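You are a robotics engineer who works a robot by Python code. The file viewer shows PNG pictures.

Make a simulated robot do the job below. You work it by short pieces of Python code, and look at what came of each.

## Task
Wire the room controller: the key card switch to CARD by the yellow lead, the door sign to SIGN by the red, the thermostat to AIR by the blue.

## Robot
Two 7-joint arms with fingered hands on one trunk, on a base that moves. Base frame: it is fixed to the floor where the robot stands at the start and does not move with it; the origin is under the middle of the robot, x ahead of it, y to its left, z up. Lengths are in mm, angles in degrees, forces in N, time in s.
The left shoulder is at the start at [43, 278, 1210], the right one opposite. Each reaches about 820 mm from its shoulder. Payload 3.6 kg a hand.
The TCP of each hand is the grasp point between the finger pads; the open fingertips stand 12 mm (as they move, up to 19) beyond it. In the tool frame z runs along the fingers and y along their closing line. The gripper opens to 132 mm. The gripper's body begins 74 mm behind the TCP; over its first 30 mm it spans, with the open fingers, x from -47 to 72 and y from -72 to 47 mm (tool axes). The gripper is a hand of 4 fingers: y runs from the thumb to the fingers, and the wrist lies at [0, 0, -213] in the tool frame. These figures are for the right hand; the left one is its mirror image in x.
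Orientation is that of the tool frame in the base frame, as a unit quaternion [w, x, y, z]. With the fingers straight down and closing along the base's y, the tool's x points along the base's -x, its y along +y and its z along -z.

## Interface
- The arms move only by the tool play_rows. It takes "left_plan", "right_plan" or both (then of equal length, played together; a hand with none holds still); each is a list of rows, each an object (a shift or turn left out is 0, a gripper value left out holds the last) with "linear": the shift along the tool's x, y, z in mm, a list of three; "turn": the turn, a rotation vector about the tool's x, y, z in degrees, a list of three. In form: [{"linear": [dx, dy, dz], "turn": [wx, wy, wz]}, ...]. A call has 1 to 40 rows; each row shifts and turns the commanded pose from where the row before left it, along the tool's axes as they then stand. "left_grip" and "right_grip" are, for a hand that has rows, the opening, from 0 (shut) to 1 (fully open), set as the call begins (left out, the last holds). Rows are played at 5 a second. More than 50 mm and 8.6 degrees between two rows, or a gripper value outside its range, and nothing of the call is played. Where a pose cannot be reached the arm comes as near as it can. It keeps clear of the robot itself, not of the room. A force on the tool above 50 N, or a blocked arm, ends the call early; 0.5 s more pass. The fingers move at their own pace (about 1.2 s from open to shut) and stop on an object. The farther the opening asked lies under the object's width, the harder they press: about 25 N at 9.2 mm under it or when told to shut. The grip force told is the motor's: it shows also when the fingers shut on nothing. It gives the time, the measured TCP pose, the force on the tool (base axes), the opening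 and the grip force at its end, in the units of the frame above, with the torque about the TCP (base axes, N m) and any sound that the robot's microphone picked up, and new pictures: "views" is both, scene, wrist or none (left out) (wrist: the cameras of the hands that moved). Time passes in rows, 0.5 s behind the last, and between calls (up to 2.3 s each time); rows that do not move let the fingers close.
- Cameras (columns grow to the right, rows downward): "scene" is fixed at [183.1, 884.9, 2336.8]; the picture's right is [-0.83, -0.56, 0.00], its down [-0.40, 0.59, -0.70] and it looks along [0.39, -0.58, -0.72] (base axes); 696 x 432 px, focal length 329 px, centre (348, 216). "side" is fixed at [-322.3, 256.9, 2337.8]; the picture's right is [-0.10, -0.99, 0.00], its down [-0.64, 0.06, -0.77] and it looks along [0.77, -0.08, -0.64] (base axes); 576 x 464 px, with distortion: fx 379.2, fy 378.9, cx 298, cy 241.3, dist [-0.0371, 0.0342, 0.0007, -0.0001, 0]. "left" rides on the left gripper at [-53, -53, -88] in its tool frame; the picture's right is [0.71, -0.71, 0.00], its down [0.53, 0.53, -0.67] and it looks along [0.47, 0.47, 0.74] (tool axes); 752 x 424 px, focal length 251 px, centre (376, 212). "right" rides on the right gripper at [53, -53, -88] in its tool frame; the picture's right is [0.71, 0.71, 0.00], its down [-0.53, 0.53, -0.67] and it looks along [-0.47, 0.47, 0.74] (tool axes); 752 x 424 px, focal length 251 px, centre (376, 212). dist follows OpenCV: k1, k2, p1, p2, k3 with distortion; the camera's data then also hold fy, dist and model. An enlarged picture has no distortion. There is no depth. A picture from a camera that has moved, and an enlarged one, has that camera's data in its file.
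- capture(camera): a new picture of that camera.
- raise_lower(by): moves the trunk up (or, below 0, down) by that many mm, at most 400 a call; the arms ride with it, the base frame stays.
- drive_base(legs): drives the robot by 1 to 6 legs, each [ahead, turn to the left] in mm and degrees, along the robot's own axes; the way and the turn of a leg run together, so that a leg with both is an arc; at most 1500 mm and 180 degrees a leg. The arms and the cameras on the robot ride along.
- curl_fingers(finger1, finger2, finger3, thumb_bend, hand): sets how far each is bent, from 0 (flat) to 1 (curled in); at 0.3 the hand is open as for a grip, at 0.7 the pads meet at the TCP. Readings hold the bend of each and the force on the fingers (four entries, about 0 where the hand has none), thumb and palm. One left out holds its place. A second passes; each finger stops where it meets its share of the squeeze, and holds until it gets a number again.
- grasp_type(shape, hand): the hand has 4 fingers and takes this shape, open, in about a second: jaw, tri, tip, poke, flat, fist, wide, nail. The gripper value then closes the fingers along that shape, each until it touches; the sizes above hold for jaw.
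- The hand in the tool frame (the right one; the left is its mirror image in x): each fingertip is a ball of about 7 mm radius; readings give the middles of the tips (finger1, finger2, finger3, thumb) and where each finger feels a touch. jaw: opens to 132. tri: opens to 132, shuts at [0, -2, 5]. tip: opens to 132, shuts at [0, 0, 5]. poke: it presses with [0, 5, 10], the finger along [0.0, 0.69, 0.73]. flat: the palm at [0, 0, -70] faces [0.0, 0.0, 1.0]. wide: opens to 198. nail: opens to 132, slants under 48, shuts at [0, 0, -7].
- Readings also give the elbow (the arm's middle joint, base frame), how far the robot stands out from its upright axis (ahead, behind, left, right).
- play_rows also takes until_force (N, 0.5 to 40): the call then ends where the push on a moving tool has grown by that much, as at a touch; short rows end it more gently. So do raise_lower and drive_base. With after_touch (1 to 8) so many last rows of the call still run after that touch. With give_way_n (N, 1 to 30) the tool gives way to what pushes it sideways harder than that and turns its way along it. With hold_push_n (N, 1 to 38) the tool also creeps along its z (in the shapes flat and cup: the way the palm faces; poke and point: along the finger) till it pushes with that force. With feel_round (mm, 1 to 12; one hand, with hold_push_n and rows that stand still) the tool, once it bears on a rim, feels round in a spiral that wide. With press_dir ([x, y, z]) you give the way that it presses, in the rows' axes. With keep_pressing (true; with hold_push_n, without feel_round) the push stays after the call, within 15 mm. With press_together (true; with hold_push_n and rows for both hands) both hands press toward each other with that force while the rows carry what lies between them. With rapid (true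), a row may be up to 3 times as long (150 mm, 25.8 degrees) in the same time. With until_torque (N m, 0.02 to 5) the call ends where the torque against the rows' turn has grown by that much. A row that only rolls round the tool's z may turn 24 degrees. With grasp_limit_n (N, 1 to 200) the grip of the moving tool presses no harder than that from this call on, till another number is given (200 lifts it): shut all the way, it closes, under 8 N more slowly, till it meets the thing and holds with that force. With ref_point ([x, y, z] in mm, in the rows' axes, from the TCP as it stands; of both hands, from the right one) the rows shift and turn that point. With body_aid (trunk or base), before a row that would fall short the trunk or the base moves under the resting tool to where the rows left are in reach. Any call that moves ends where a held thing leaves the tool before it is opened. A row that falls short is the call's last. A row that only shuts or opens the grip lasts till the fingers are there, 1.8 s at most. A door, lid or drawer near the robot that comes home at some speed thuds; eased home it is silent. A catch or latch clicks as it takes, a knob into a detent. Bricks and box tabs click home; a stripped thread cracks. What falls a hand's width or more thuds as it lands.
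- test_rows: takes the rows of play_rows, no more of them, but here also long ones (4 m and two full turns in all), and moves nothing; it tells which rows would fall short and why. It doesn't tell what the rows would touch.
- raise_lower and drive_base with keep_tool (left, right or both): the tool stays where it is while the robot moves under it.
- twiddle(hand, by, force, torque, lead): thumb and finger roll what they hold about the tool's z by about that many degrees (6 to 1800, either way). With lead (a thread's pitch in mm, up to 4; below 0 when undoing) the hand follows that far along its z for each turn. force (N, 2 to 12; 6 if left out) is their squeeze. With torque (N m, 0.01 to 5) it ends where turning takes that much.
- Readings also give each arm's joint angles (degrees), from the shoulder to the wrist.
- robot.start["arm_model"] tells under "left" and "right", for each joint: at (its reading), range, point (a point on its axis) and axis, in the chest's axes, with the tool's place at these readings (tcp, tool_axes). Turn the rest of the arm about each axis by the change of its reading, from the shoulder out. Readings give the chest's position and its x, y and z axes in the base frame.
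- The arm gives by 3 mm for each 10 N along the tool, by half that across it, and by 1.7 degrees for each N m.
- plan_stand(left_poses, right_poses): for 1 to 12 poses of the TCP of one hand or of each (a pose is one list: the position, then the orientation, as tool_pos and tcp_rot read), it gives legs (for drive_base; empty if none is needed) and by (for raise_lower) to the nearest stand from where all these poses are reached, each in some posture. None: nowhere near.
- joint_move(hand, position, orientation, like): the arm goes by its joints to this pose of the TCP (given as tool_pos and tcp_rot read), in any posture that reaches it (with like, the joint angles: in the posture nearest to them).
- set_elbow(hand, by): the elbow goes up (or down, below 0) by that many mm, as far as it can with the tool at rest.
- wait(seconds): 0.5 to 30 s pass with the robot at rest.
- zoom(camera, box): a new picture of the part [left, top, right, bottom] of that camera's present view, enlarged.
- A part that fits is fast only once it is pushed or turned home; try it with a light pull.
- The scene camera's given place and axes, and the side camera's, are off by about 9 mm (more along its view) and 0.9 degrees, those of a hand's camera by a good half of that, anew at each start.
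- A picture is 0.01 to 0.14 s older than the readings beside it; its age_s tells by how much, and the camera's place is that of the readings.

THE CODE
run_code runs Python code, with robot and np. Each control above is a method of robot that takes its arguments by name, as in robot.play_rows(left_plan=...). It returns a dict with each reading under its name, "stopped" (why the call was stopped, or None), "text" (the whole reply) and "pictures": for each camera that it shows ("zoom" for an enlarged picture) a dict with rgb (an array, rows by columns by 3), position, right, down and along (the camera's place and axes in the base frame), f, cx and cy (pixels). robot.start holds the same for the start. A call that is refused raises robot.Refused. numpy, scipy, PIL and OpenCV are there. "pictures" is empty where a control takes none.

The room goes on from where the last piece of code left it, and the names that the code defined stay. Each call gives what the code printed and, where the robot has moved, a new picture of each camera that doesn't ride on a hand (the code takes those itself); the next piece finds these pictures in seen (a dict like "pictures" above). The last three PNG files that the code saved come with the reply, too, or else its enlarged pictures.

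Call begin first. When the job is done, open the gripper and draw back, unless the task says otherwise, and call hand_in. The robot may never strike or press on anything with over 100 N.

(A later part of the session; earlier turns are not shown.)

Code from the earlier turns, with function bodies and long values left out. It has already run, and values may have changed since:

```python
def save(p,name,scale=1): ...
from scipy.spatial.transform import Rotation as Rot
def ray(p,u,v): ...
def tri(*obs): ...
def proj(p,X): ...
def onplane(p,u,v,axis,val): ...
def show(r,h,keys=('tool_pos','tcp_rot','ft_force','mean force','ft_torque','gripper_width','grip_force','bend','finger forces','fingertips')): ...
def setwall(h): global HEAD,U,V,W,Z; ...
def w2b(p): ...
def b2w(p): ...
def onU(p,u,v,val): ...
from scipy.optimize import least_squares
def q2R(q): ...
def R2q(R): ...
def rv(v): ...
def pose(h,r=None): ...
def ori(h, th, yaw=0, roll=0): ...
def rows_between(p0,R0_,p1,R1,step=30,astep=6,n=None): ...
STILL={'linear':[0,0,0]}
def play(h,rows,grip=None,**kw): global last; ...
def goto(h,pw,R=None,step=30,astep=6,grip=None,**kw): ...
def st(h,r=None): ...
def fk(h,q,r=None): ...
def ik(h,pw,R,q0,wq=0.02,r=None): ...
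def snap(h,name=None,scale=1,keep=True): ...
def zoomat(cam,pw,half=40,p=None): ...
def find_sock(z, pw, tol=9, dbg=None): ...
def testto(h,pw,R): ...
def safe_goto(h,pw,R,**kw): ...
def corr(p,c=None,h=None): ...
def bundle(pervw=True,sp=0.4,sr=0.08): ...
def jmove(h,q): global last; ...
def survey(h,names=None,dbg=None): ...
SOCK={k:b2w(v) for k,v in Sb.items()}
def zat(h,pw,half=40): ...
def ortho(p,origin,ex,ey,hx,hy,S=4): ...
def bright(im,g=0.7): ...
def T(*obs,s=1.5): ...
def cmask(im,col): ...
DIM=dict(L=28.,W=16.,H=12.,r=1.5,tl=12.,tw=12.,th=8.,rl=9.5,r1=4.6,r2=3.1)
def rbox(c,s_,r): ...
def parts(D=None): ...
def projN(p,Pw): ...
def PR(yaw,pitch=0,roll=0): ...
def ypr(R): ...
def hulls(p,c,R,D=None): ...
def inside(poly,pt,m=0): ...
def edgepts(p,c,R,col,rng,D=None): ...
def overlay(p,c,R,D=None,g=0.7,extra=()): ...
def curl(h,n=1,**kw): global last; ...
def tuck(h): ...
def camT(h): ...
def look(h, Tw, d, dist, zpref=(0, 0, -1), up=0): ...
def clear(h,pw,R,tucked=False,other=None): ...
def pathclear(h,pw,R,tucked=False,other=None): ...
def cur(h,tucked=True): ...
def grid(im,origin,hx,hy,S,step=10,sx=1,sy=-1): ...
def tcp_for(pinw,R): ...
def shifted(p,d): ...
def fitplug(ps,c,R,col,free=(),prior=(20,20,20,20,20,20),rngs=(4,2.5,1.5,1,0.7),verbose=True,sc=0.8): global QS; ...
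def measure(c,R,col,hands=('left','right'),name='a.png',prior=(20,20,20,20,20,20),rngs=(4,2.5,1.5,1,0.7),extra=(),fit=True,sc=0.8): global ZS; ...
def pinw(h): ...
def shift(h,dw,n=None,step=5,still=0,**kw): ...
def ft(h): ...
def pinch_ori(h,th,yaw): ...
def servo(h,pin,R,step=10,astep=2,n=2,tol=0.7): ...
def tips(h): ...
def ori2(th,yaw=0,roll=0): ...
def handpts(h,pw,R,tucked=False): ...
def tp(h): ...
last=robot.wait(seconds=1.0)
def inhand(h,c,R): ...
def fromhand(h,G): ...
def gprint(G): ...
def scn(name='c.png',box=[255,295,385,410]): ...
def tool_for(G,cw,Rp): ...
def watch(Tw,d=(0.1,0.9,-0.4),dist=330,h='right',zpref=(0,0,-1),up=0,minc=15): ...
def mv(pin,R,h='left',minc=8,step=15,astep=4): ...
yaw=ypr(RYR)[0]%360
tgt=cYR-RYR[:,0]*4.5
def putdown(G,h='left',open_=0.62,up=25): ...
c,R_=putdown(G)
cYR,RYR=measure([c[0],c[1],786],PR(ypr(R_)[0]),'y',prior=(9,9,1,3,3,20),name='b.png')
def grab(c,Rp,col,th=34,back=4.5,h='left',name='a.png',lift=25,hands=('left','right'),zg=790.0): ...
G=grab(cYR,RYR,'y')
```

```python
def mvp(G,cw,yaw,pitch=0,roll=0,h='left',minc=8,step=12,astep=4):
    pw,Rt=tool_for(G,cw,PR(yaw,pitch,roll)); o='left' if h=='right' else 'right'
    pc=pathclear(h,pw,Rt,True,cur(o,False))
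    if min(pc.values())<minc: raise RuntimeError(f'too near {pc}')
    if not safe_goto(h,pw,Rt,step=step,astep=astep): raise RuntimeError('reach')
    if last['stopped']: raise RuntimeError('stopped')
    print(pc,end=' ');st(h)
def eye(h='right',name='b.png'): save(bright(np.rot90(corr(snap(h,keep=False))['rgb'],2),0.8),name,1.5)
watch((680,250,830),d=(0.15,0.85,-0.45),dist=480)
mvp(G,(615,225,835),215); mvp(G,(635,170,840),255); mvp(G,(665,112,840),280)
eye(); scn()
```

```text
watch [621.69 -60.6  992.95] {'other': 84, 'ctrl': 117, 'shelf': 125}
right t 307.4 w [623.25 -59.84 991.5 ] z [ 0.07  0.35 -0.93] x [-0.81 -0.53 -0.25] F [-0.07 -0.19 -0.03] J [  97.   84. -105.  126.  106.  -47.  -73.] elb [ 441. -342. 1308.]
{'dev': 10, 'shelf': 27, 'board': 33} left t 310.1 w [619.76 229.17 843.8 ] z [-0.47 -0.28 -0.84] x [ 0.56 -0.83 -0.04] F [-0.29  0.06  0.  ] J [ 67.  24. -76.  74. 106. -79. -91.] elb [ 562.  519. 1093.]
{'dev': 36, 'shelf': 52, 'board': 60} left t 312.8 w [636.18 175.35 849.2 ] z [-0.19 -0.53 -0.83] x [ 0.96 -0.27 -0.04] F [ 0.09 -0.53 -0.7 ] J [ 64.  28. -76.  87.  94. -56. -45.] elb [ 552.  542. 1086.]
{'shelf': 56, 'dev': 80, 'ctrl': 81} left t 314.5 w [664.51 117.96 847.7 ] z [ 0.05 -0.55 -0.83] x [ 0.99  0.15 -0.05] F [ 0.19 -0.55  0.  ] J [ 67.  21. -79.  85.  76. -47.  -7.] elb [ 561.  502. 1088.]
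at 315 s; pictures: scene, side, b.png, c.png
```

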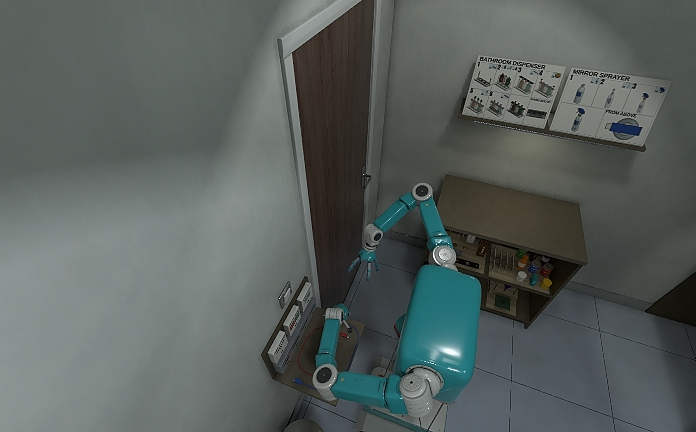

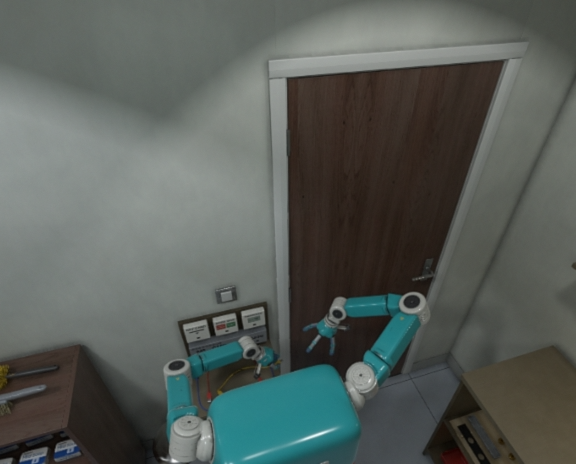

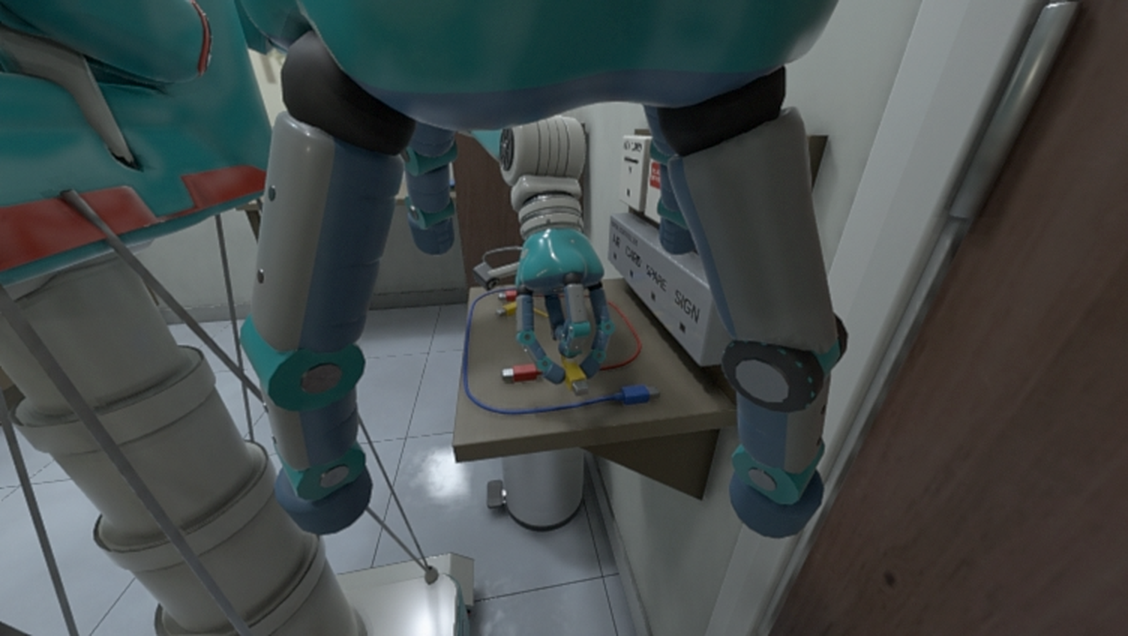

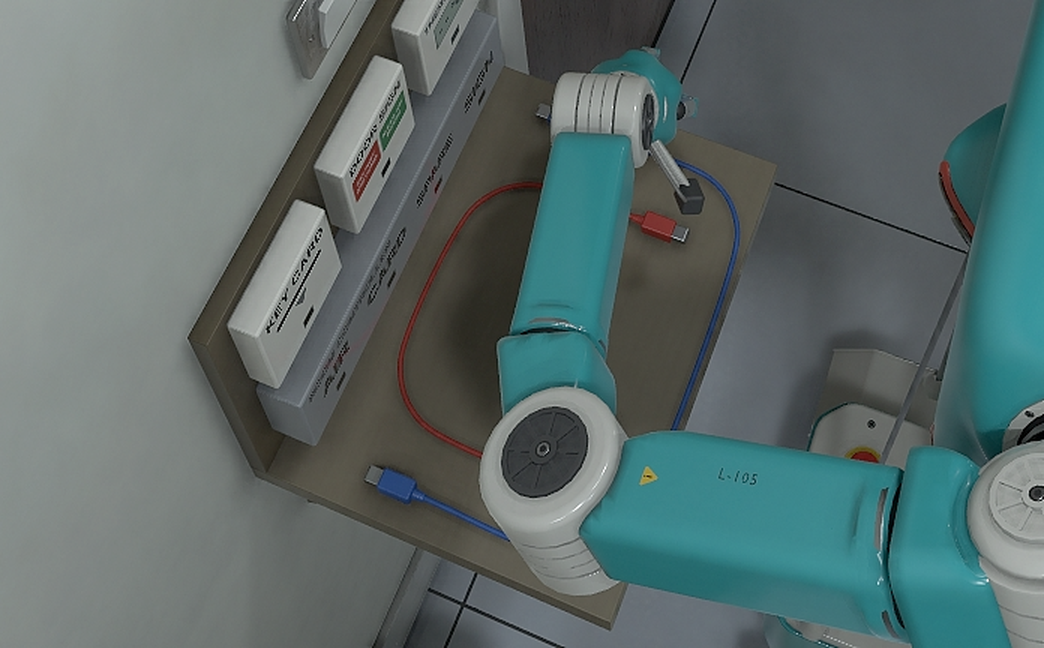

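```python
mvp(G,(720,130,843),320); mvp(G,(742,190,846),355); mvp(G,(742,270,846),360); mvp(G,(742,343.5,846),360)
watch((760,343,840),d=(0.28,0.9,-0.28),dist=320)
eye(); scn()
c,R_=measure(*fromhand('left',G),'y',rngs=(3,2,1.5,1,0.7),prior=(3,3,3,10,10,10)); G=inhand('left',c,R_); gprint(G); tp('left')
```

```text
{'ctrl': 55, 'shelf': 56, 'dev': 86} left t 317.2 w [715.29 135.44 851.5 ] z [ 0.4  -0.39 -0.83] x [ 0.65  0.76 -0.04] F [0.63 0.07 0.3 ] J [ 64.  18. -75.  88.  42. -58.  47.] elb [ 554.  493. 1067.]
{'ctrl': 47, 'shelf': 60, 'dev': 66} left t 319.5 w [734.95 190.65 852.3 ] z [ 0.55 -0.09 -0.83] x [ 0.1   0.99 -0.04] F [-0.54  0.32  0.7 ] J [ 59.  16. -70.  90.  28. -79.  78.] elb [ 541.  487. 1046.]
{'ctrl': 47, 'shelf': 60, 'dev': 66} left t 321.4 w [736.   269.27 856.5 ] z [ 0.55 -0.05 -0.83] x [ 0.02  1.   -0.05] F [ 0.07  0.8  -0.1 ] J [ 55.  28. -68. 100.  28. -80.  79.] elb [ 533.  555. 1049.]
{'ctrl': 47, 'shelf': 62, 'dev': 65} left t 323.2 w [735.11 344.51 854.  ] z [ 0.56 -0.04 -0.83] x [ 0.01  1.   -0.04] F [-0.54 -0.6   0.2 ] J [ 51.  39. -67. 107.  29. -76.  77.] elb [ 506.  621. 1059.]
watch [700.89 164.6  894.15] {'ctrl': 31, 'other': 39, 'dev': 42}
right t 326.2 w [700.57 163.74 893.9 ] z [ 0.16  0.5  -0.85] x [-0.86 -0.36 -0.37] F [-0.17 -0.2   0.21] J [  87.   41. -103.  101.   82.  -28.  -35.] elb [ 584. -178. 1224.]
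plug c [742.69 343.4  846.31] ypr [-1.33  2.22 -1.87] n [55, 64] res 0.06 sd [0.61 0.71 0.58 0.61 0.28 0.59] camshift [ 0.2   0.96  0.77 -0.29 -0.91 -0.81] {}
in hand [-0.49  2.01 10.53] tilt 31.7 yaw -0.7 roll 0.5
pin [737.95 344.09 849.75] F [-0.25  0.17 -0.07] f1 [-13.1, 0.8, 5.1] f3 [11.7, 0.4, 3.8] ff [8.0, 0.0, 7.9, 0.0, 0.0, 0.0] [[-7.8, -0.4, 5.1], None, [8.1, -0.3, 5.6], None]
at 326 s; pictures: scene, side, b.png, c.png, a.png
```

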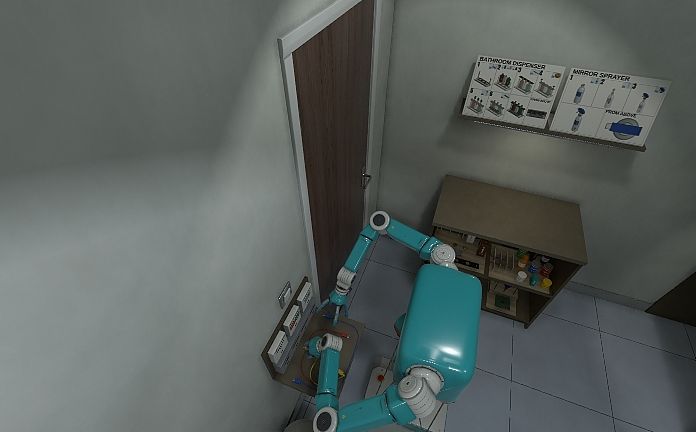

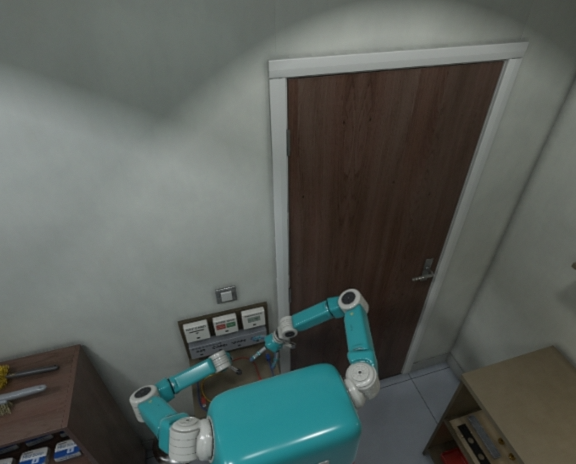

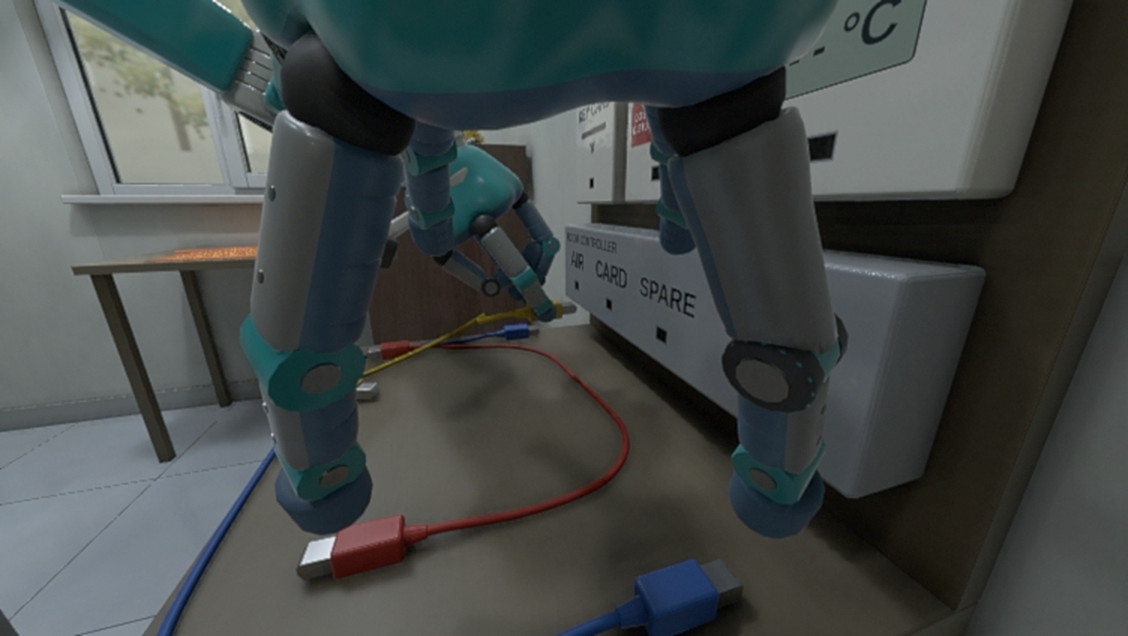

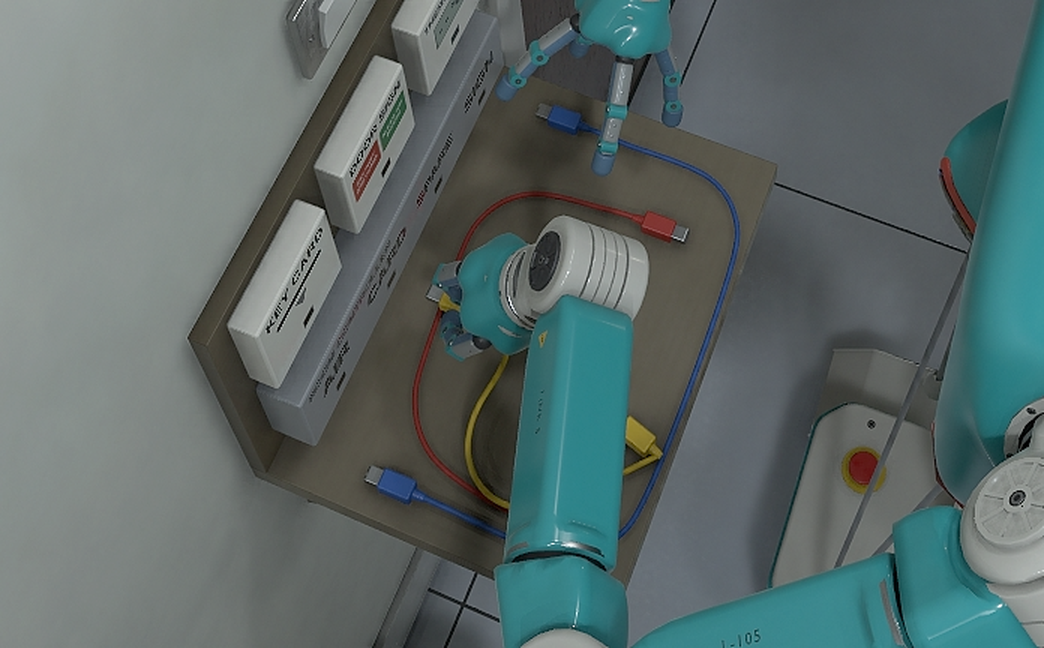

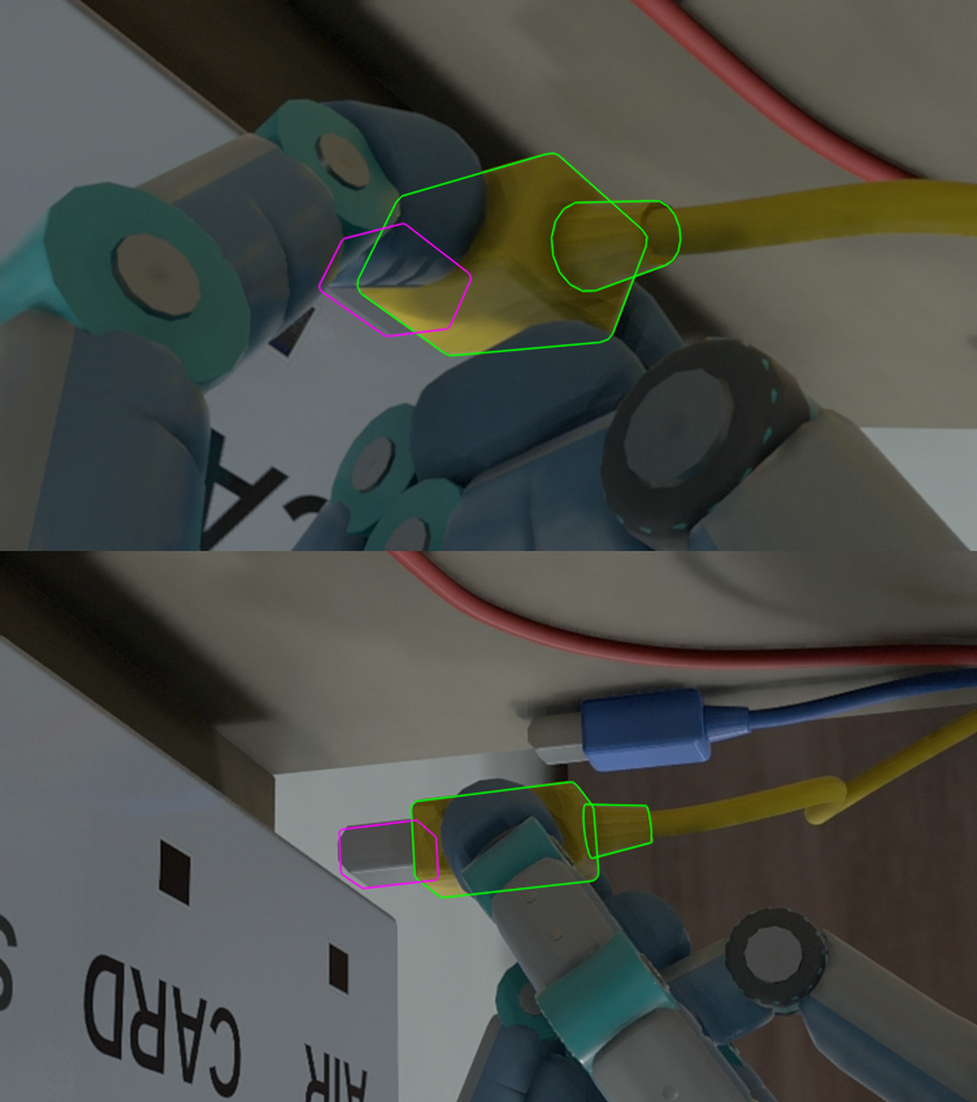

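```python
def find_sock2(z,pw,tol=6):
    f=find_sock(z,pw,tol)
    if f is None: return None
    w_,h_,ar=f[1]
    if not(11.7<w_<13.8 and 8.3<h_<9.9): return None
    return f[0]
def anchor(h,skip=()):
    # small shift and turn of the camera that puts the seen sockets on their places
    p=corr(snap(h,keep=False));ob=[]
    for k in SOCK:
        if k in skip: continue
        c=proj(p,w2b(SOCK[k]));dep=(w2b(SOCK[k])-p['position'])@p['along']
        if dep<20 or not(15<c[0]<737 and 15<c[1]<409): continue
        z=corr(zoomat(h,SOCK[k],float(np.clip(22*251/dep,36,80)),p));uv=find_sock2(z,SOCK[k])
        if uv is not None: ob.append((k,z,uv))
    def ap(z,x):
        q=dict(z);Rr=rv(x[3:]);q.update(position=z['position']+W@x[:3],right=Rr@z['right'],down=Rr@z['down'],along=Rr@z['along']);return q
    def f(x):
        res=[]
        for k,z,uv in ob:
            dep=np.linalg.norm(w2b(SOCK[k])-z['position']);res+=list((proj(ap(z,x),w2b(SOCK[k]))-uv)/z['f']*dep/0.15)
        return np.r_[res,x[:3]/0.9,x[3:]/0.1]
    s_=least_squares(f,np.zeros(6)); print(' anchor',h,[o[0] for o in ob],s_.x,'res',round(float(np.abs(s_.fun[:-6]).max()*.15),2) if ob else None)
    return p,(lambda z:ap(z,s_.x)),len(ob)
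def sockrect(k): return [SOCK[k]+[0,a*6.35,b*4.5] for a,b in((1,1),(1,-1),(-1,-1),(-1,1),(1,1))]
def align(G,k,col,h='left',name='a.png',hands=('left','right'),skip=(),prior=(3,3,3,6,6,6)):
    c,R=fromhand(h,G);zs=[];sc=[]
    for hh in hands:
        p,ap,n=anchor(hh,skip);dep=(w2b(c)-p['position'])@p['along']
        zs.append(ap(corr(zoomat(hh,c+R[:,0]*8,float(np.clip(30*251/dep,36,90)),p))));sc.append({0:0.9,1:0.35}.get(n,0.2))
    c,R,_=fitplug(zs,c,R,col,prior=prior,rngs=(3,2,1.5,1,0.7),sc=sc)
    global ZS;ZS=QS
    if name: save(np.vstack([overlay(z,c,R,extra=[sockrect(k)]) for z in QS]),name,1.3)
    tip=c+R[:,0]*(DIM['L']/2+DIM['tl']); print(' tip - socket',tip-SOCK[k],'ypr',ypr(R))
    G2=inhand(h,c,R); gprint(G2); return c,R,G2
c,R_,G=align(G,'CARD','y')
```

```text
anchor left ['SPARE', 'DOOR'] [-0.34  0.11 -0.33 -0.11 -0.    0.01] res 0.07
 anchor right ['SPARE', 'CARD', 'AIR', 'KEY', 'THERMO'] [-1.43  1.11 -1.58 -0.13 -0.08 -0.03] res 0.23
plug c [741.19 342.29 845.54] ypr [-1.22  1.93 -2.66] n [54, 63] res 0.1 sd [0.23 0.29 0.19 0.59 0.26 0.62] camshift [-0.21  0.16  0.1   0.22 -0.16 -0.1 ] {}
 tip - socket [-32.25  -1.86   0.55] ypr [-1.22  1.93 -2.66]
in hand [-1.59  0.33 10.38] tilt 32.0 yaw -0.6 roll -0.3
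at 326 s; pictures: a.png
```

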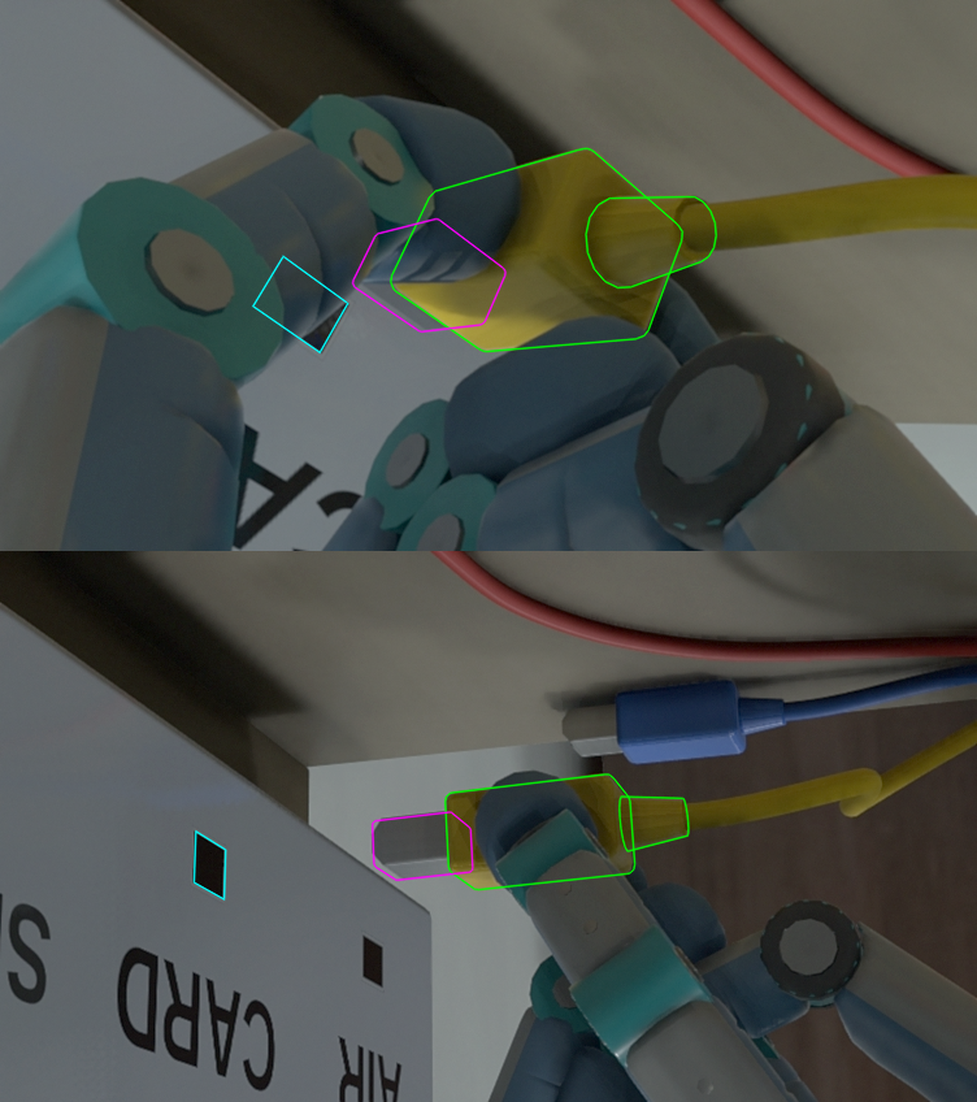

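```python
TIPX=DIM['L']/2+DIM['tl']
def correct(c,R,k,gap,h='left',rot=1.0,step=5,off=(0,0)):
    # move the held plug from its measured pose to square before socket k
    p,Rt=pose(h); G_=inhand(h,c,R)
    Rg=rv(Rot.from_matrix(R).as_rotvec(degrees=True)*(1-rot))
    pw,R1=tool_for(G_,SOCK[k]+[-gap,off[0],off[1]]-Rg[:,0]*TIPX,Rg)
    play(h,rows_between(p,Rt,w2b(pw),R1,step,1.0)+[STILL]*3)
correct(c,R_,'CARD',6)
c,R_,G=align(G,'CARD','y'); eye()
```

```text
anchor left ['SPARE', 'DOOR'] [ 0.99  0.27 -0.03 -0.14 -0.01  0.02] res 0.1
 anchor right ['SPARE', 'CARD', 'KEY', 'THERMO'] [-1.48  1.25 -1.73 -0.12 -0.11 -0.05] res 0.23
plug c [768.14 343.08 846.05] ypr [-0.34  0.14  0.84] n [39, 64] res 0.07 sd [0.27 0.33 0.19 0.62 0.31 0.69] camshift [-0.02  0.13  0.13  0.02 -0.13 -0.14] {}
 tip - socket [-5.28 -0.65  0.22] ypr [-0.34  0.14  0.84]
in hand [-0.66  0.91  9.48] tilt 31.9 yaw -0.7 roll 0.9
at 328 s; pictures: scene, side, a.png, b.png
```

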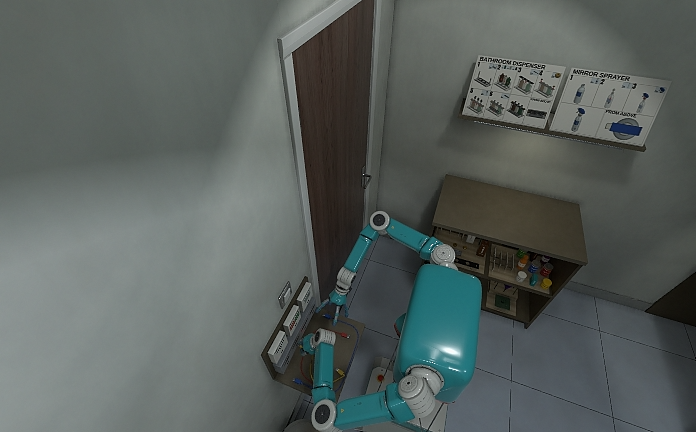

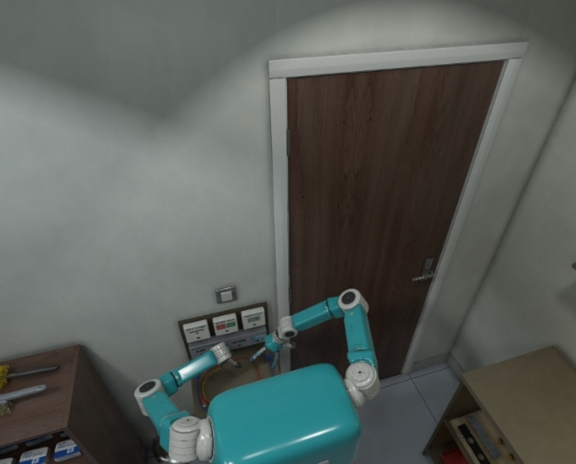

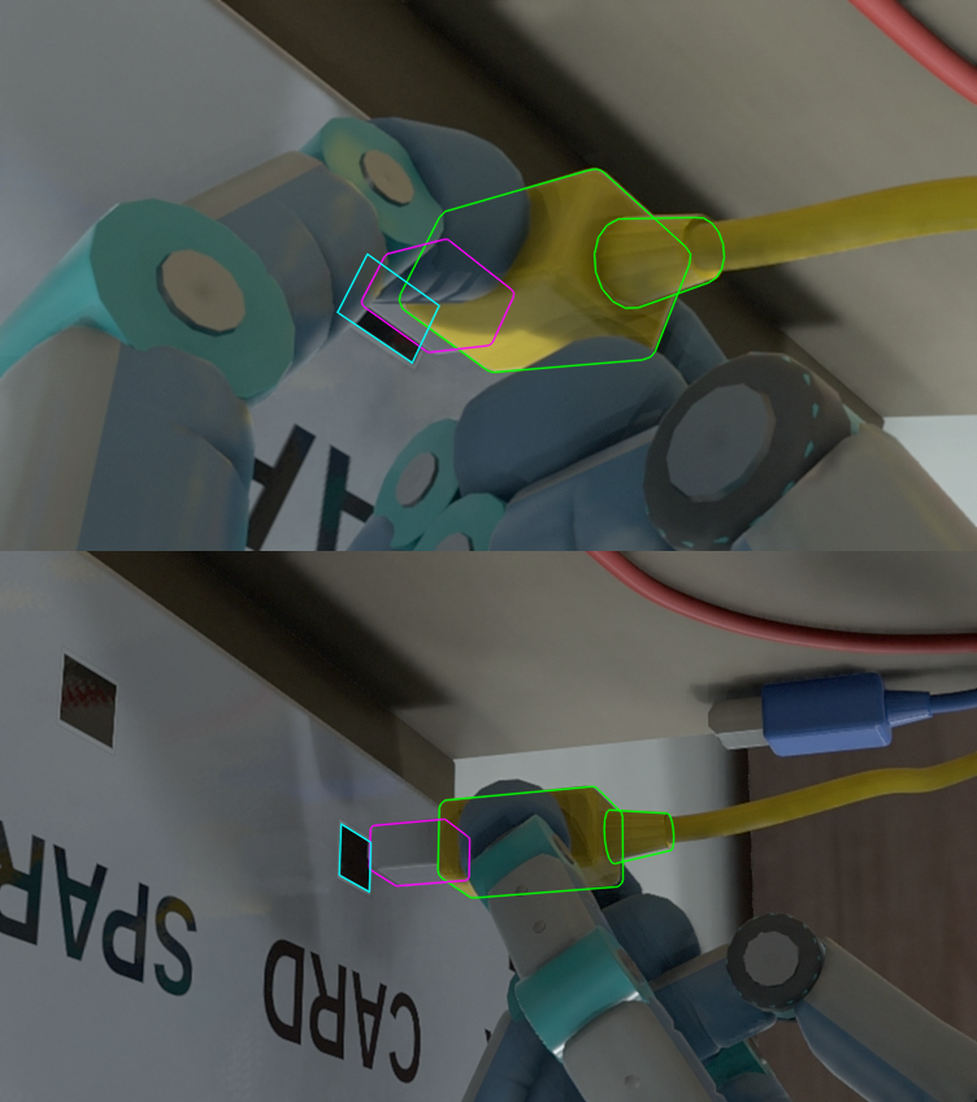

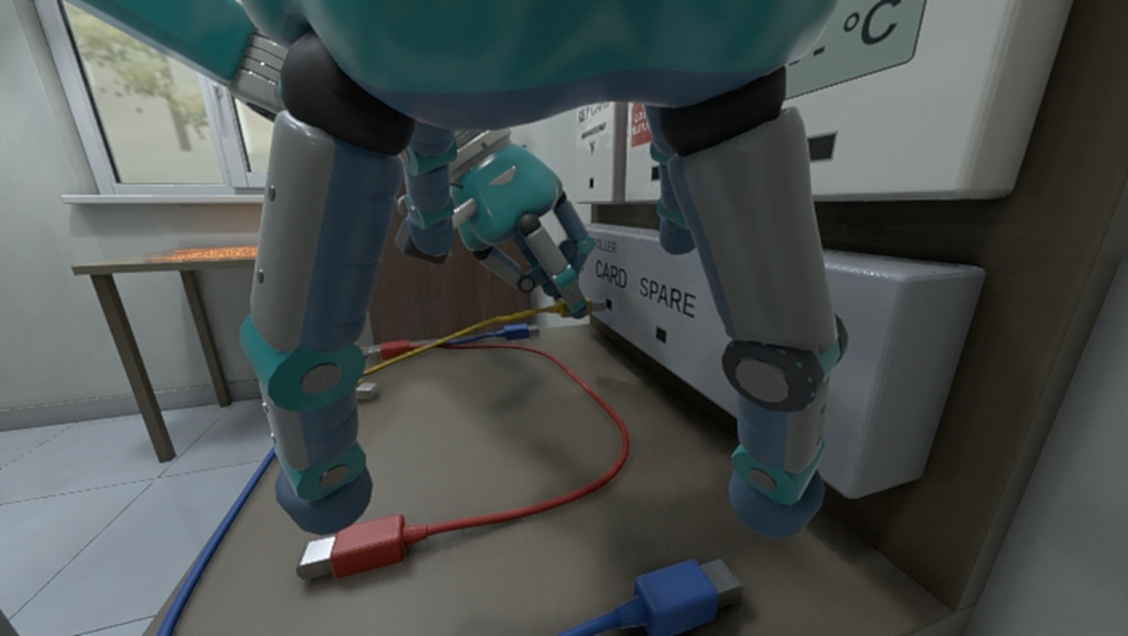

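```python
def snd():
    return [l for l in last['text'].split('\n') if 'sound' in l.lower() or 'click' in l.lower() or 'heard' in l.lower()]
def feed(n,d=1.5,h='left',fmax=4):
    for i in range(n):
        shift(h,(d,0,0),n=1,still=4); F=b2w(last[h+'_mean force']); 
        print(i,'pin',pinw(h),'F',F,'ff',last[h+'_finger forces'],snd())
        if np.linalg.norm(F)>fmax or last['stopped']: break
shift('left',(2,0.6,-0.2),still=2)
feed(6)
c,R_,G2=align(G,'CARD','y')
```

```text
0 pin [769.7  345.17 848.36] F [ 0.12 -0.01 -0.2 ] ff [7.9, 0.0, 8.0, 0.0, 0.0, 0.0] []
1 pin [769.32 344.84 849.46] F [0.21 0.08 0.  ] ff [7.8, 0.0, 7.8, 0.0, 0.0, 0.1] []
2 pin [771.44 345.71 849.86] F [0.12 0.11 0.01] ff [7.9, 0.0, 7.9, 0.0, 0.0, 0.1] []
3 pin [773.52 345.88 849.56] F [-0.12  0.05 -0.37] ff [8.1, 0.0, 7.8, 0.0, 0.0, 0.0] []
4 pin [774.43 344.87 848.46] F [-2.12 -0.77  0.31] ff [8.5, 0.0, 7.9, 0.1, 0.0, 0.0] []
5 pin [775.07 345.02 848.15] F [-3.51 -0.36  0.12] ff [8.9, 0.1, 8.1, 0.0, 0.0, 0.0] []
 anchor left ['SPARE', 'DOOR'] [ 0.46  0.3   0.33 -0.08 -0.02  0.02] res 0.05
 anchor right ['SPARE', 'KEY', 'THERMO'] [-1.28  1.27 -1.75 -0.11 -0.1  -0.03] res 0.21
plug c [777.15 344.49 845.73] ypr [-2.63  0.87  0.8 ] n [48, 59] res 0.08 sd [0.26 0.32 0.19 0.72 0.35 0.71] camshift [ 0.03  0.14  0.2  -0.03 -0.14 -0.21] {}
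 tip - socket [ 3.7  -0.32  0.24] ypr [-2.63  0.87  0.8 ]
in hand [-0.53  0.48  8.15] tilt 30.9 yaw -2.7 roll 0.9
at 336 s; pictures: scene, side, a.png
```

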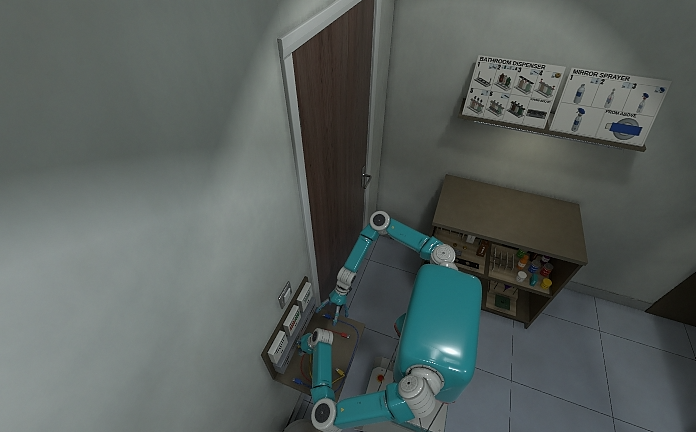

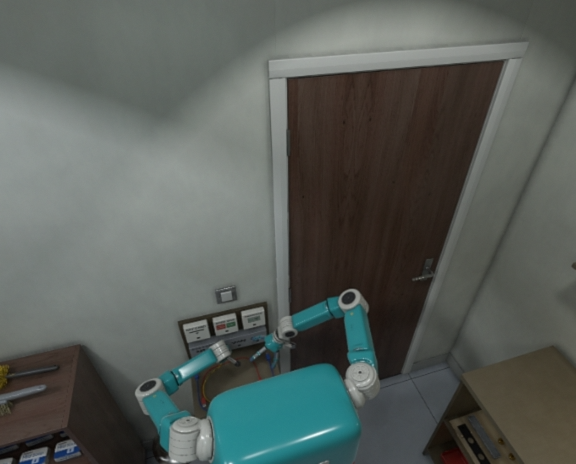

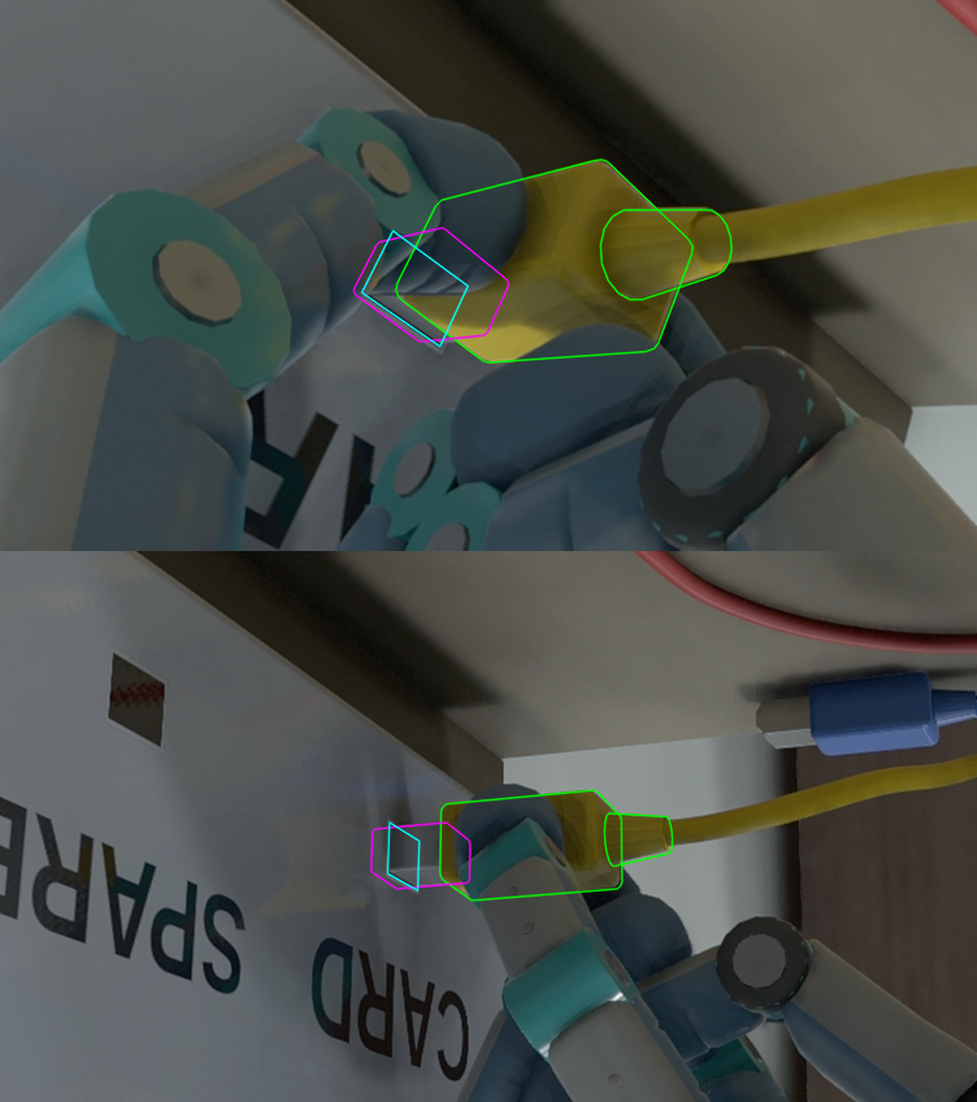

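```python
shift('left',(0,-0.8,0),still=1)
feed(5,fmax=9)
c,R_,G2=align(G2,'CARD','y')
```

```text
0 pin [776.93 344.14 849.46] F [-2.62 -0.05  0.43] ff [8.5, 0.0, 8.4, 0.0, 0.0, 0.0] []
1 pin [778.7  344.27 849.16] F [-3.39  0.13  0.18] ff [8.3, 0.0, 8.5, 0.0, 0.1, 0.0] []
2 pin [779.1  344.29 849.95] F [-5.38  0.31  0.26] ff [8.3, 0.0, 8.8, 0.2, 0.0, 0.1] []
3 pin [779.49 344.2  849.85] F [-5.55  0.72  0.43] ff [8.5, 0.1, 8.9, 0.0, 0.1, 0.0] []
4 pin [780.25 345.36 848.05] F [-7.94 -0.04  1.07] ff [9.0, 0.0, 9.3, 0.0, 0.0, 0.1] []
 anchor left ['SPARE', 'DOOR'] [ 1.06  0.43  0.85 -0.16 -0.04  0.03] res 0.11
 anchor right ['SPARE', 'KEY', 'THERMO'] [ 0.17  0.96 -0.81 -0.03 -0.12  0.02] res 0.19
plug c [781.63 344.12 845.54] ypr [-1.97  1.52  0.66] n [39, 60] res 0.08 sd [0.27 0.32 0.19 0.64 0.46 0.84] camshift [-0.03  0.12  0.09  0.03 -0.12 -0.09] {}
 tip - socket [ 8.18 -0.37  0.36] ypr [-1.97  1.52  0.66]
in hand [-1.24 -0.16  7.86] tilt 30.2 yaw -2.2 roll 0.7
at 342 s; pictures: scene, side, a.png
```

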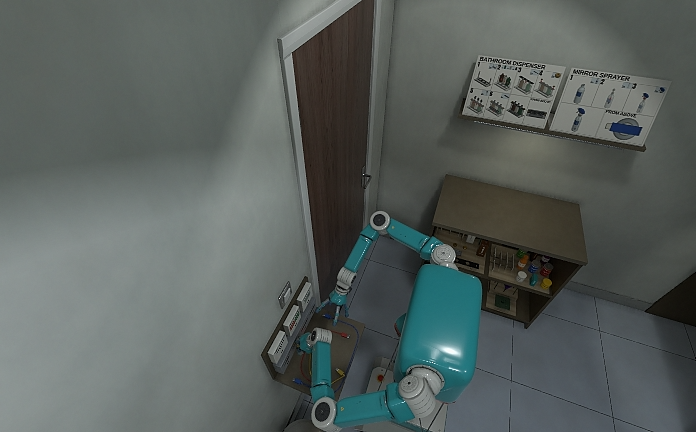

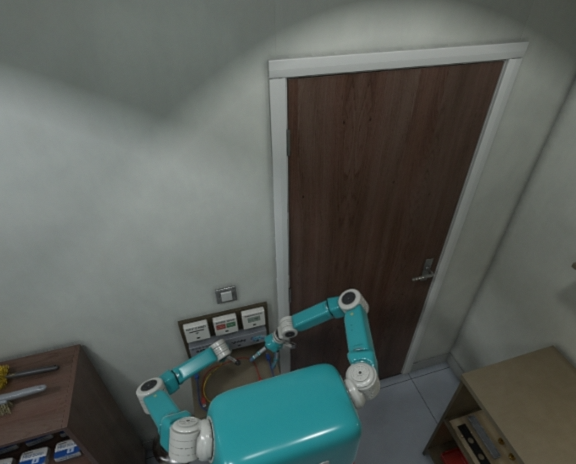

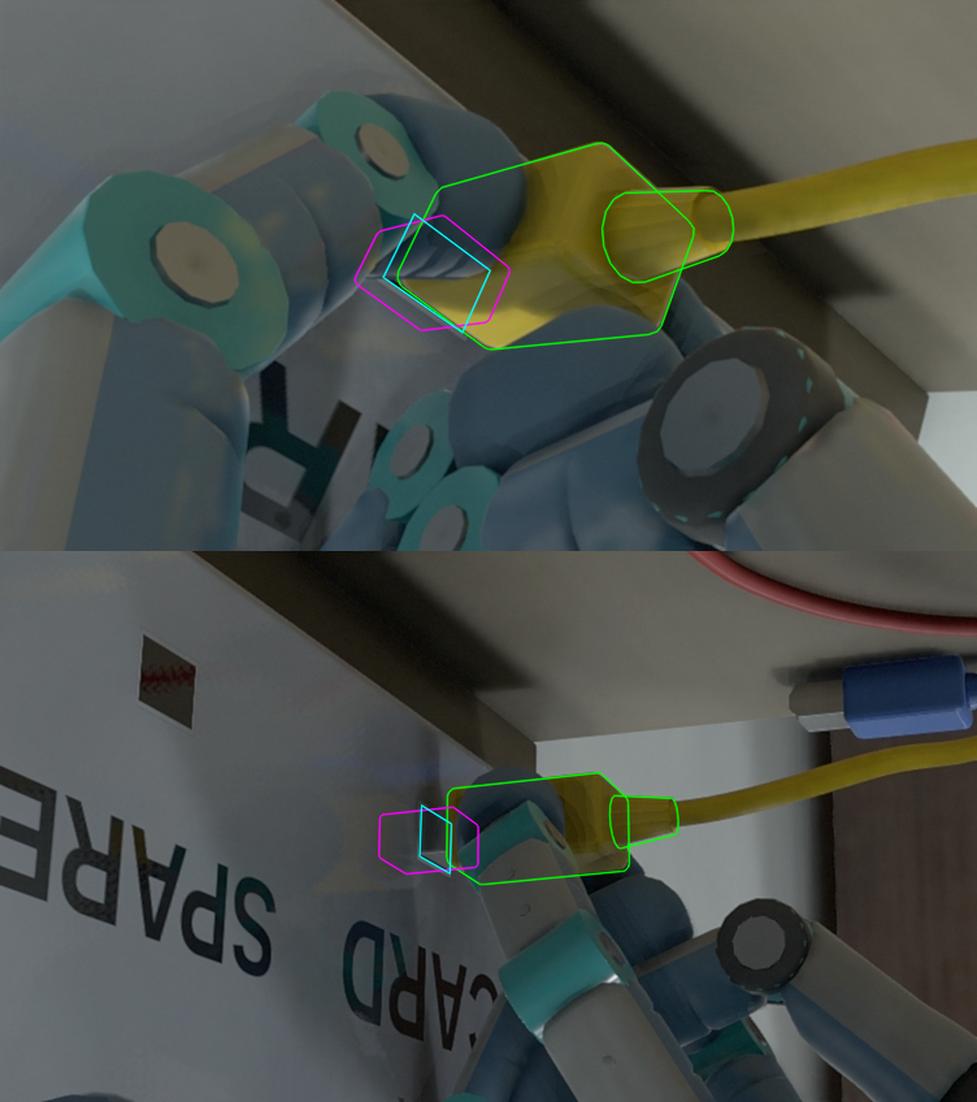

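```python
shift('left',(0,-0.3,0.7),still=1)
feed(5,d=1.2,fmax=13)
c,R_,G2=align(G2,'CARD','y'); print(last['text'][-400:])
```

```text
0 pin [780.71 344.17 850.05] F [-8.11  0.56  0.74] ff [8.9, 0.0, 9.6, 0.0, 0.0, 0.0] []
1 pin [782.96 343.58 849.36] F [-7.78 -0.09  0.6 ] ff [7.3, 0.0, 7.5, 0.0, 0.0, 0.0] []
2 pin [783.13 343.56 849.65] F [-9.53  1.09 -0.18] ff [7.4, 0.0, 7.8, 0.0, 0.1, 0.0] []
3 pin [783.34 343.5  849.76] F [-11.18   0.77  -0.06] ff [7.5, 0.0, 7.9, 0.1, 0.1, 0.0] []
4 pin [783.09 344.17 850.87] F [-13.54   0.78   1.17] ff [7.8, 18.5, 8.0, 0.0, 0.0, 0.0] []
 anchor left ['SPARE', 'DOOR'] [ 0.76 -0.02  0.28 -0.17 -0.03  0.02] res 0.12
 anchor right ['SPARE', 'KEY', 'THERMO'] [-0.28 -0.19 -0.14  0.06 -0.03 -0.  ] res 0.08
plug c [782.8  343.94 846.56] ypr [-0.4  -1.09  0.66] n [38, 48] res 0.08 sd [0.27 0.33 0.2  0.64 0.47 0.84] camshift [ 0.1   0.02  0.19 -0.09 -0.02 -0.18] {}
 tip - socket [9.38 0.19 0.14] ypr [-0.4  -1.09  0.66]
in hand [-0.24 -2.54  8.5 ] tilt 33.2 yaw -0.8 roll 0.5
1.0, -103.3, 100.8, 82.2, -28.2, -34.9]
right_elbow: [608.5, -51.9, 1224.1]
left joints allow a turn about the tool's z of: [310.0, -150.0]
trunk travel left (down, up): [-477.0, 199.0]
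robot x, y, heading: [193.3, 239.3, 13.2]
stands out: [570.0, 258.0, 460.0, 450.0]
chest position: [193.4, 237.2, 1200.2]
chest axes: [[0.9729, 0.2307, -0.0136], [-0.2307, 0.973, -0.0001], [0.0132, 0.0032, 0.9999]]
at 348 s; pictures: scene, side, a.png
```

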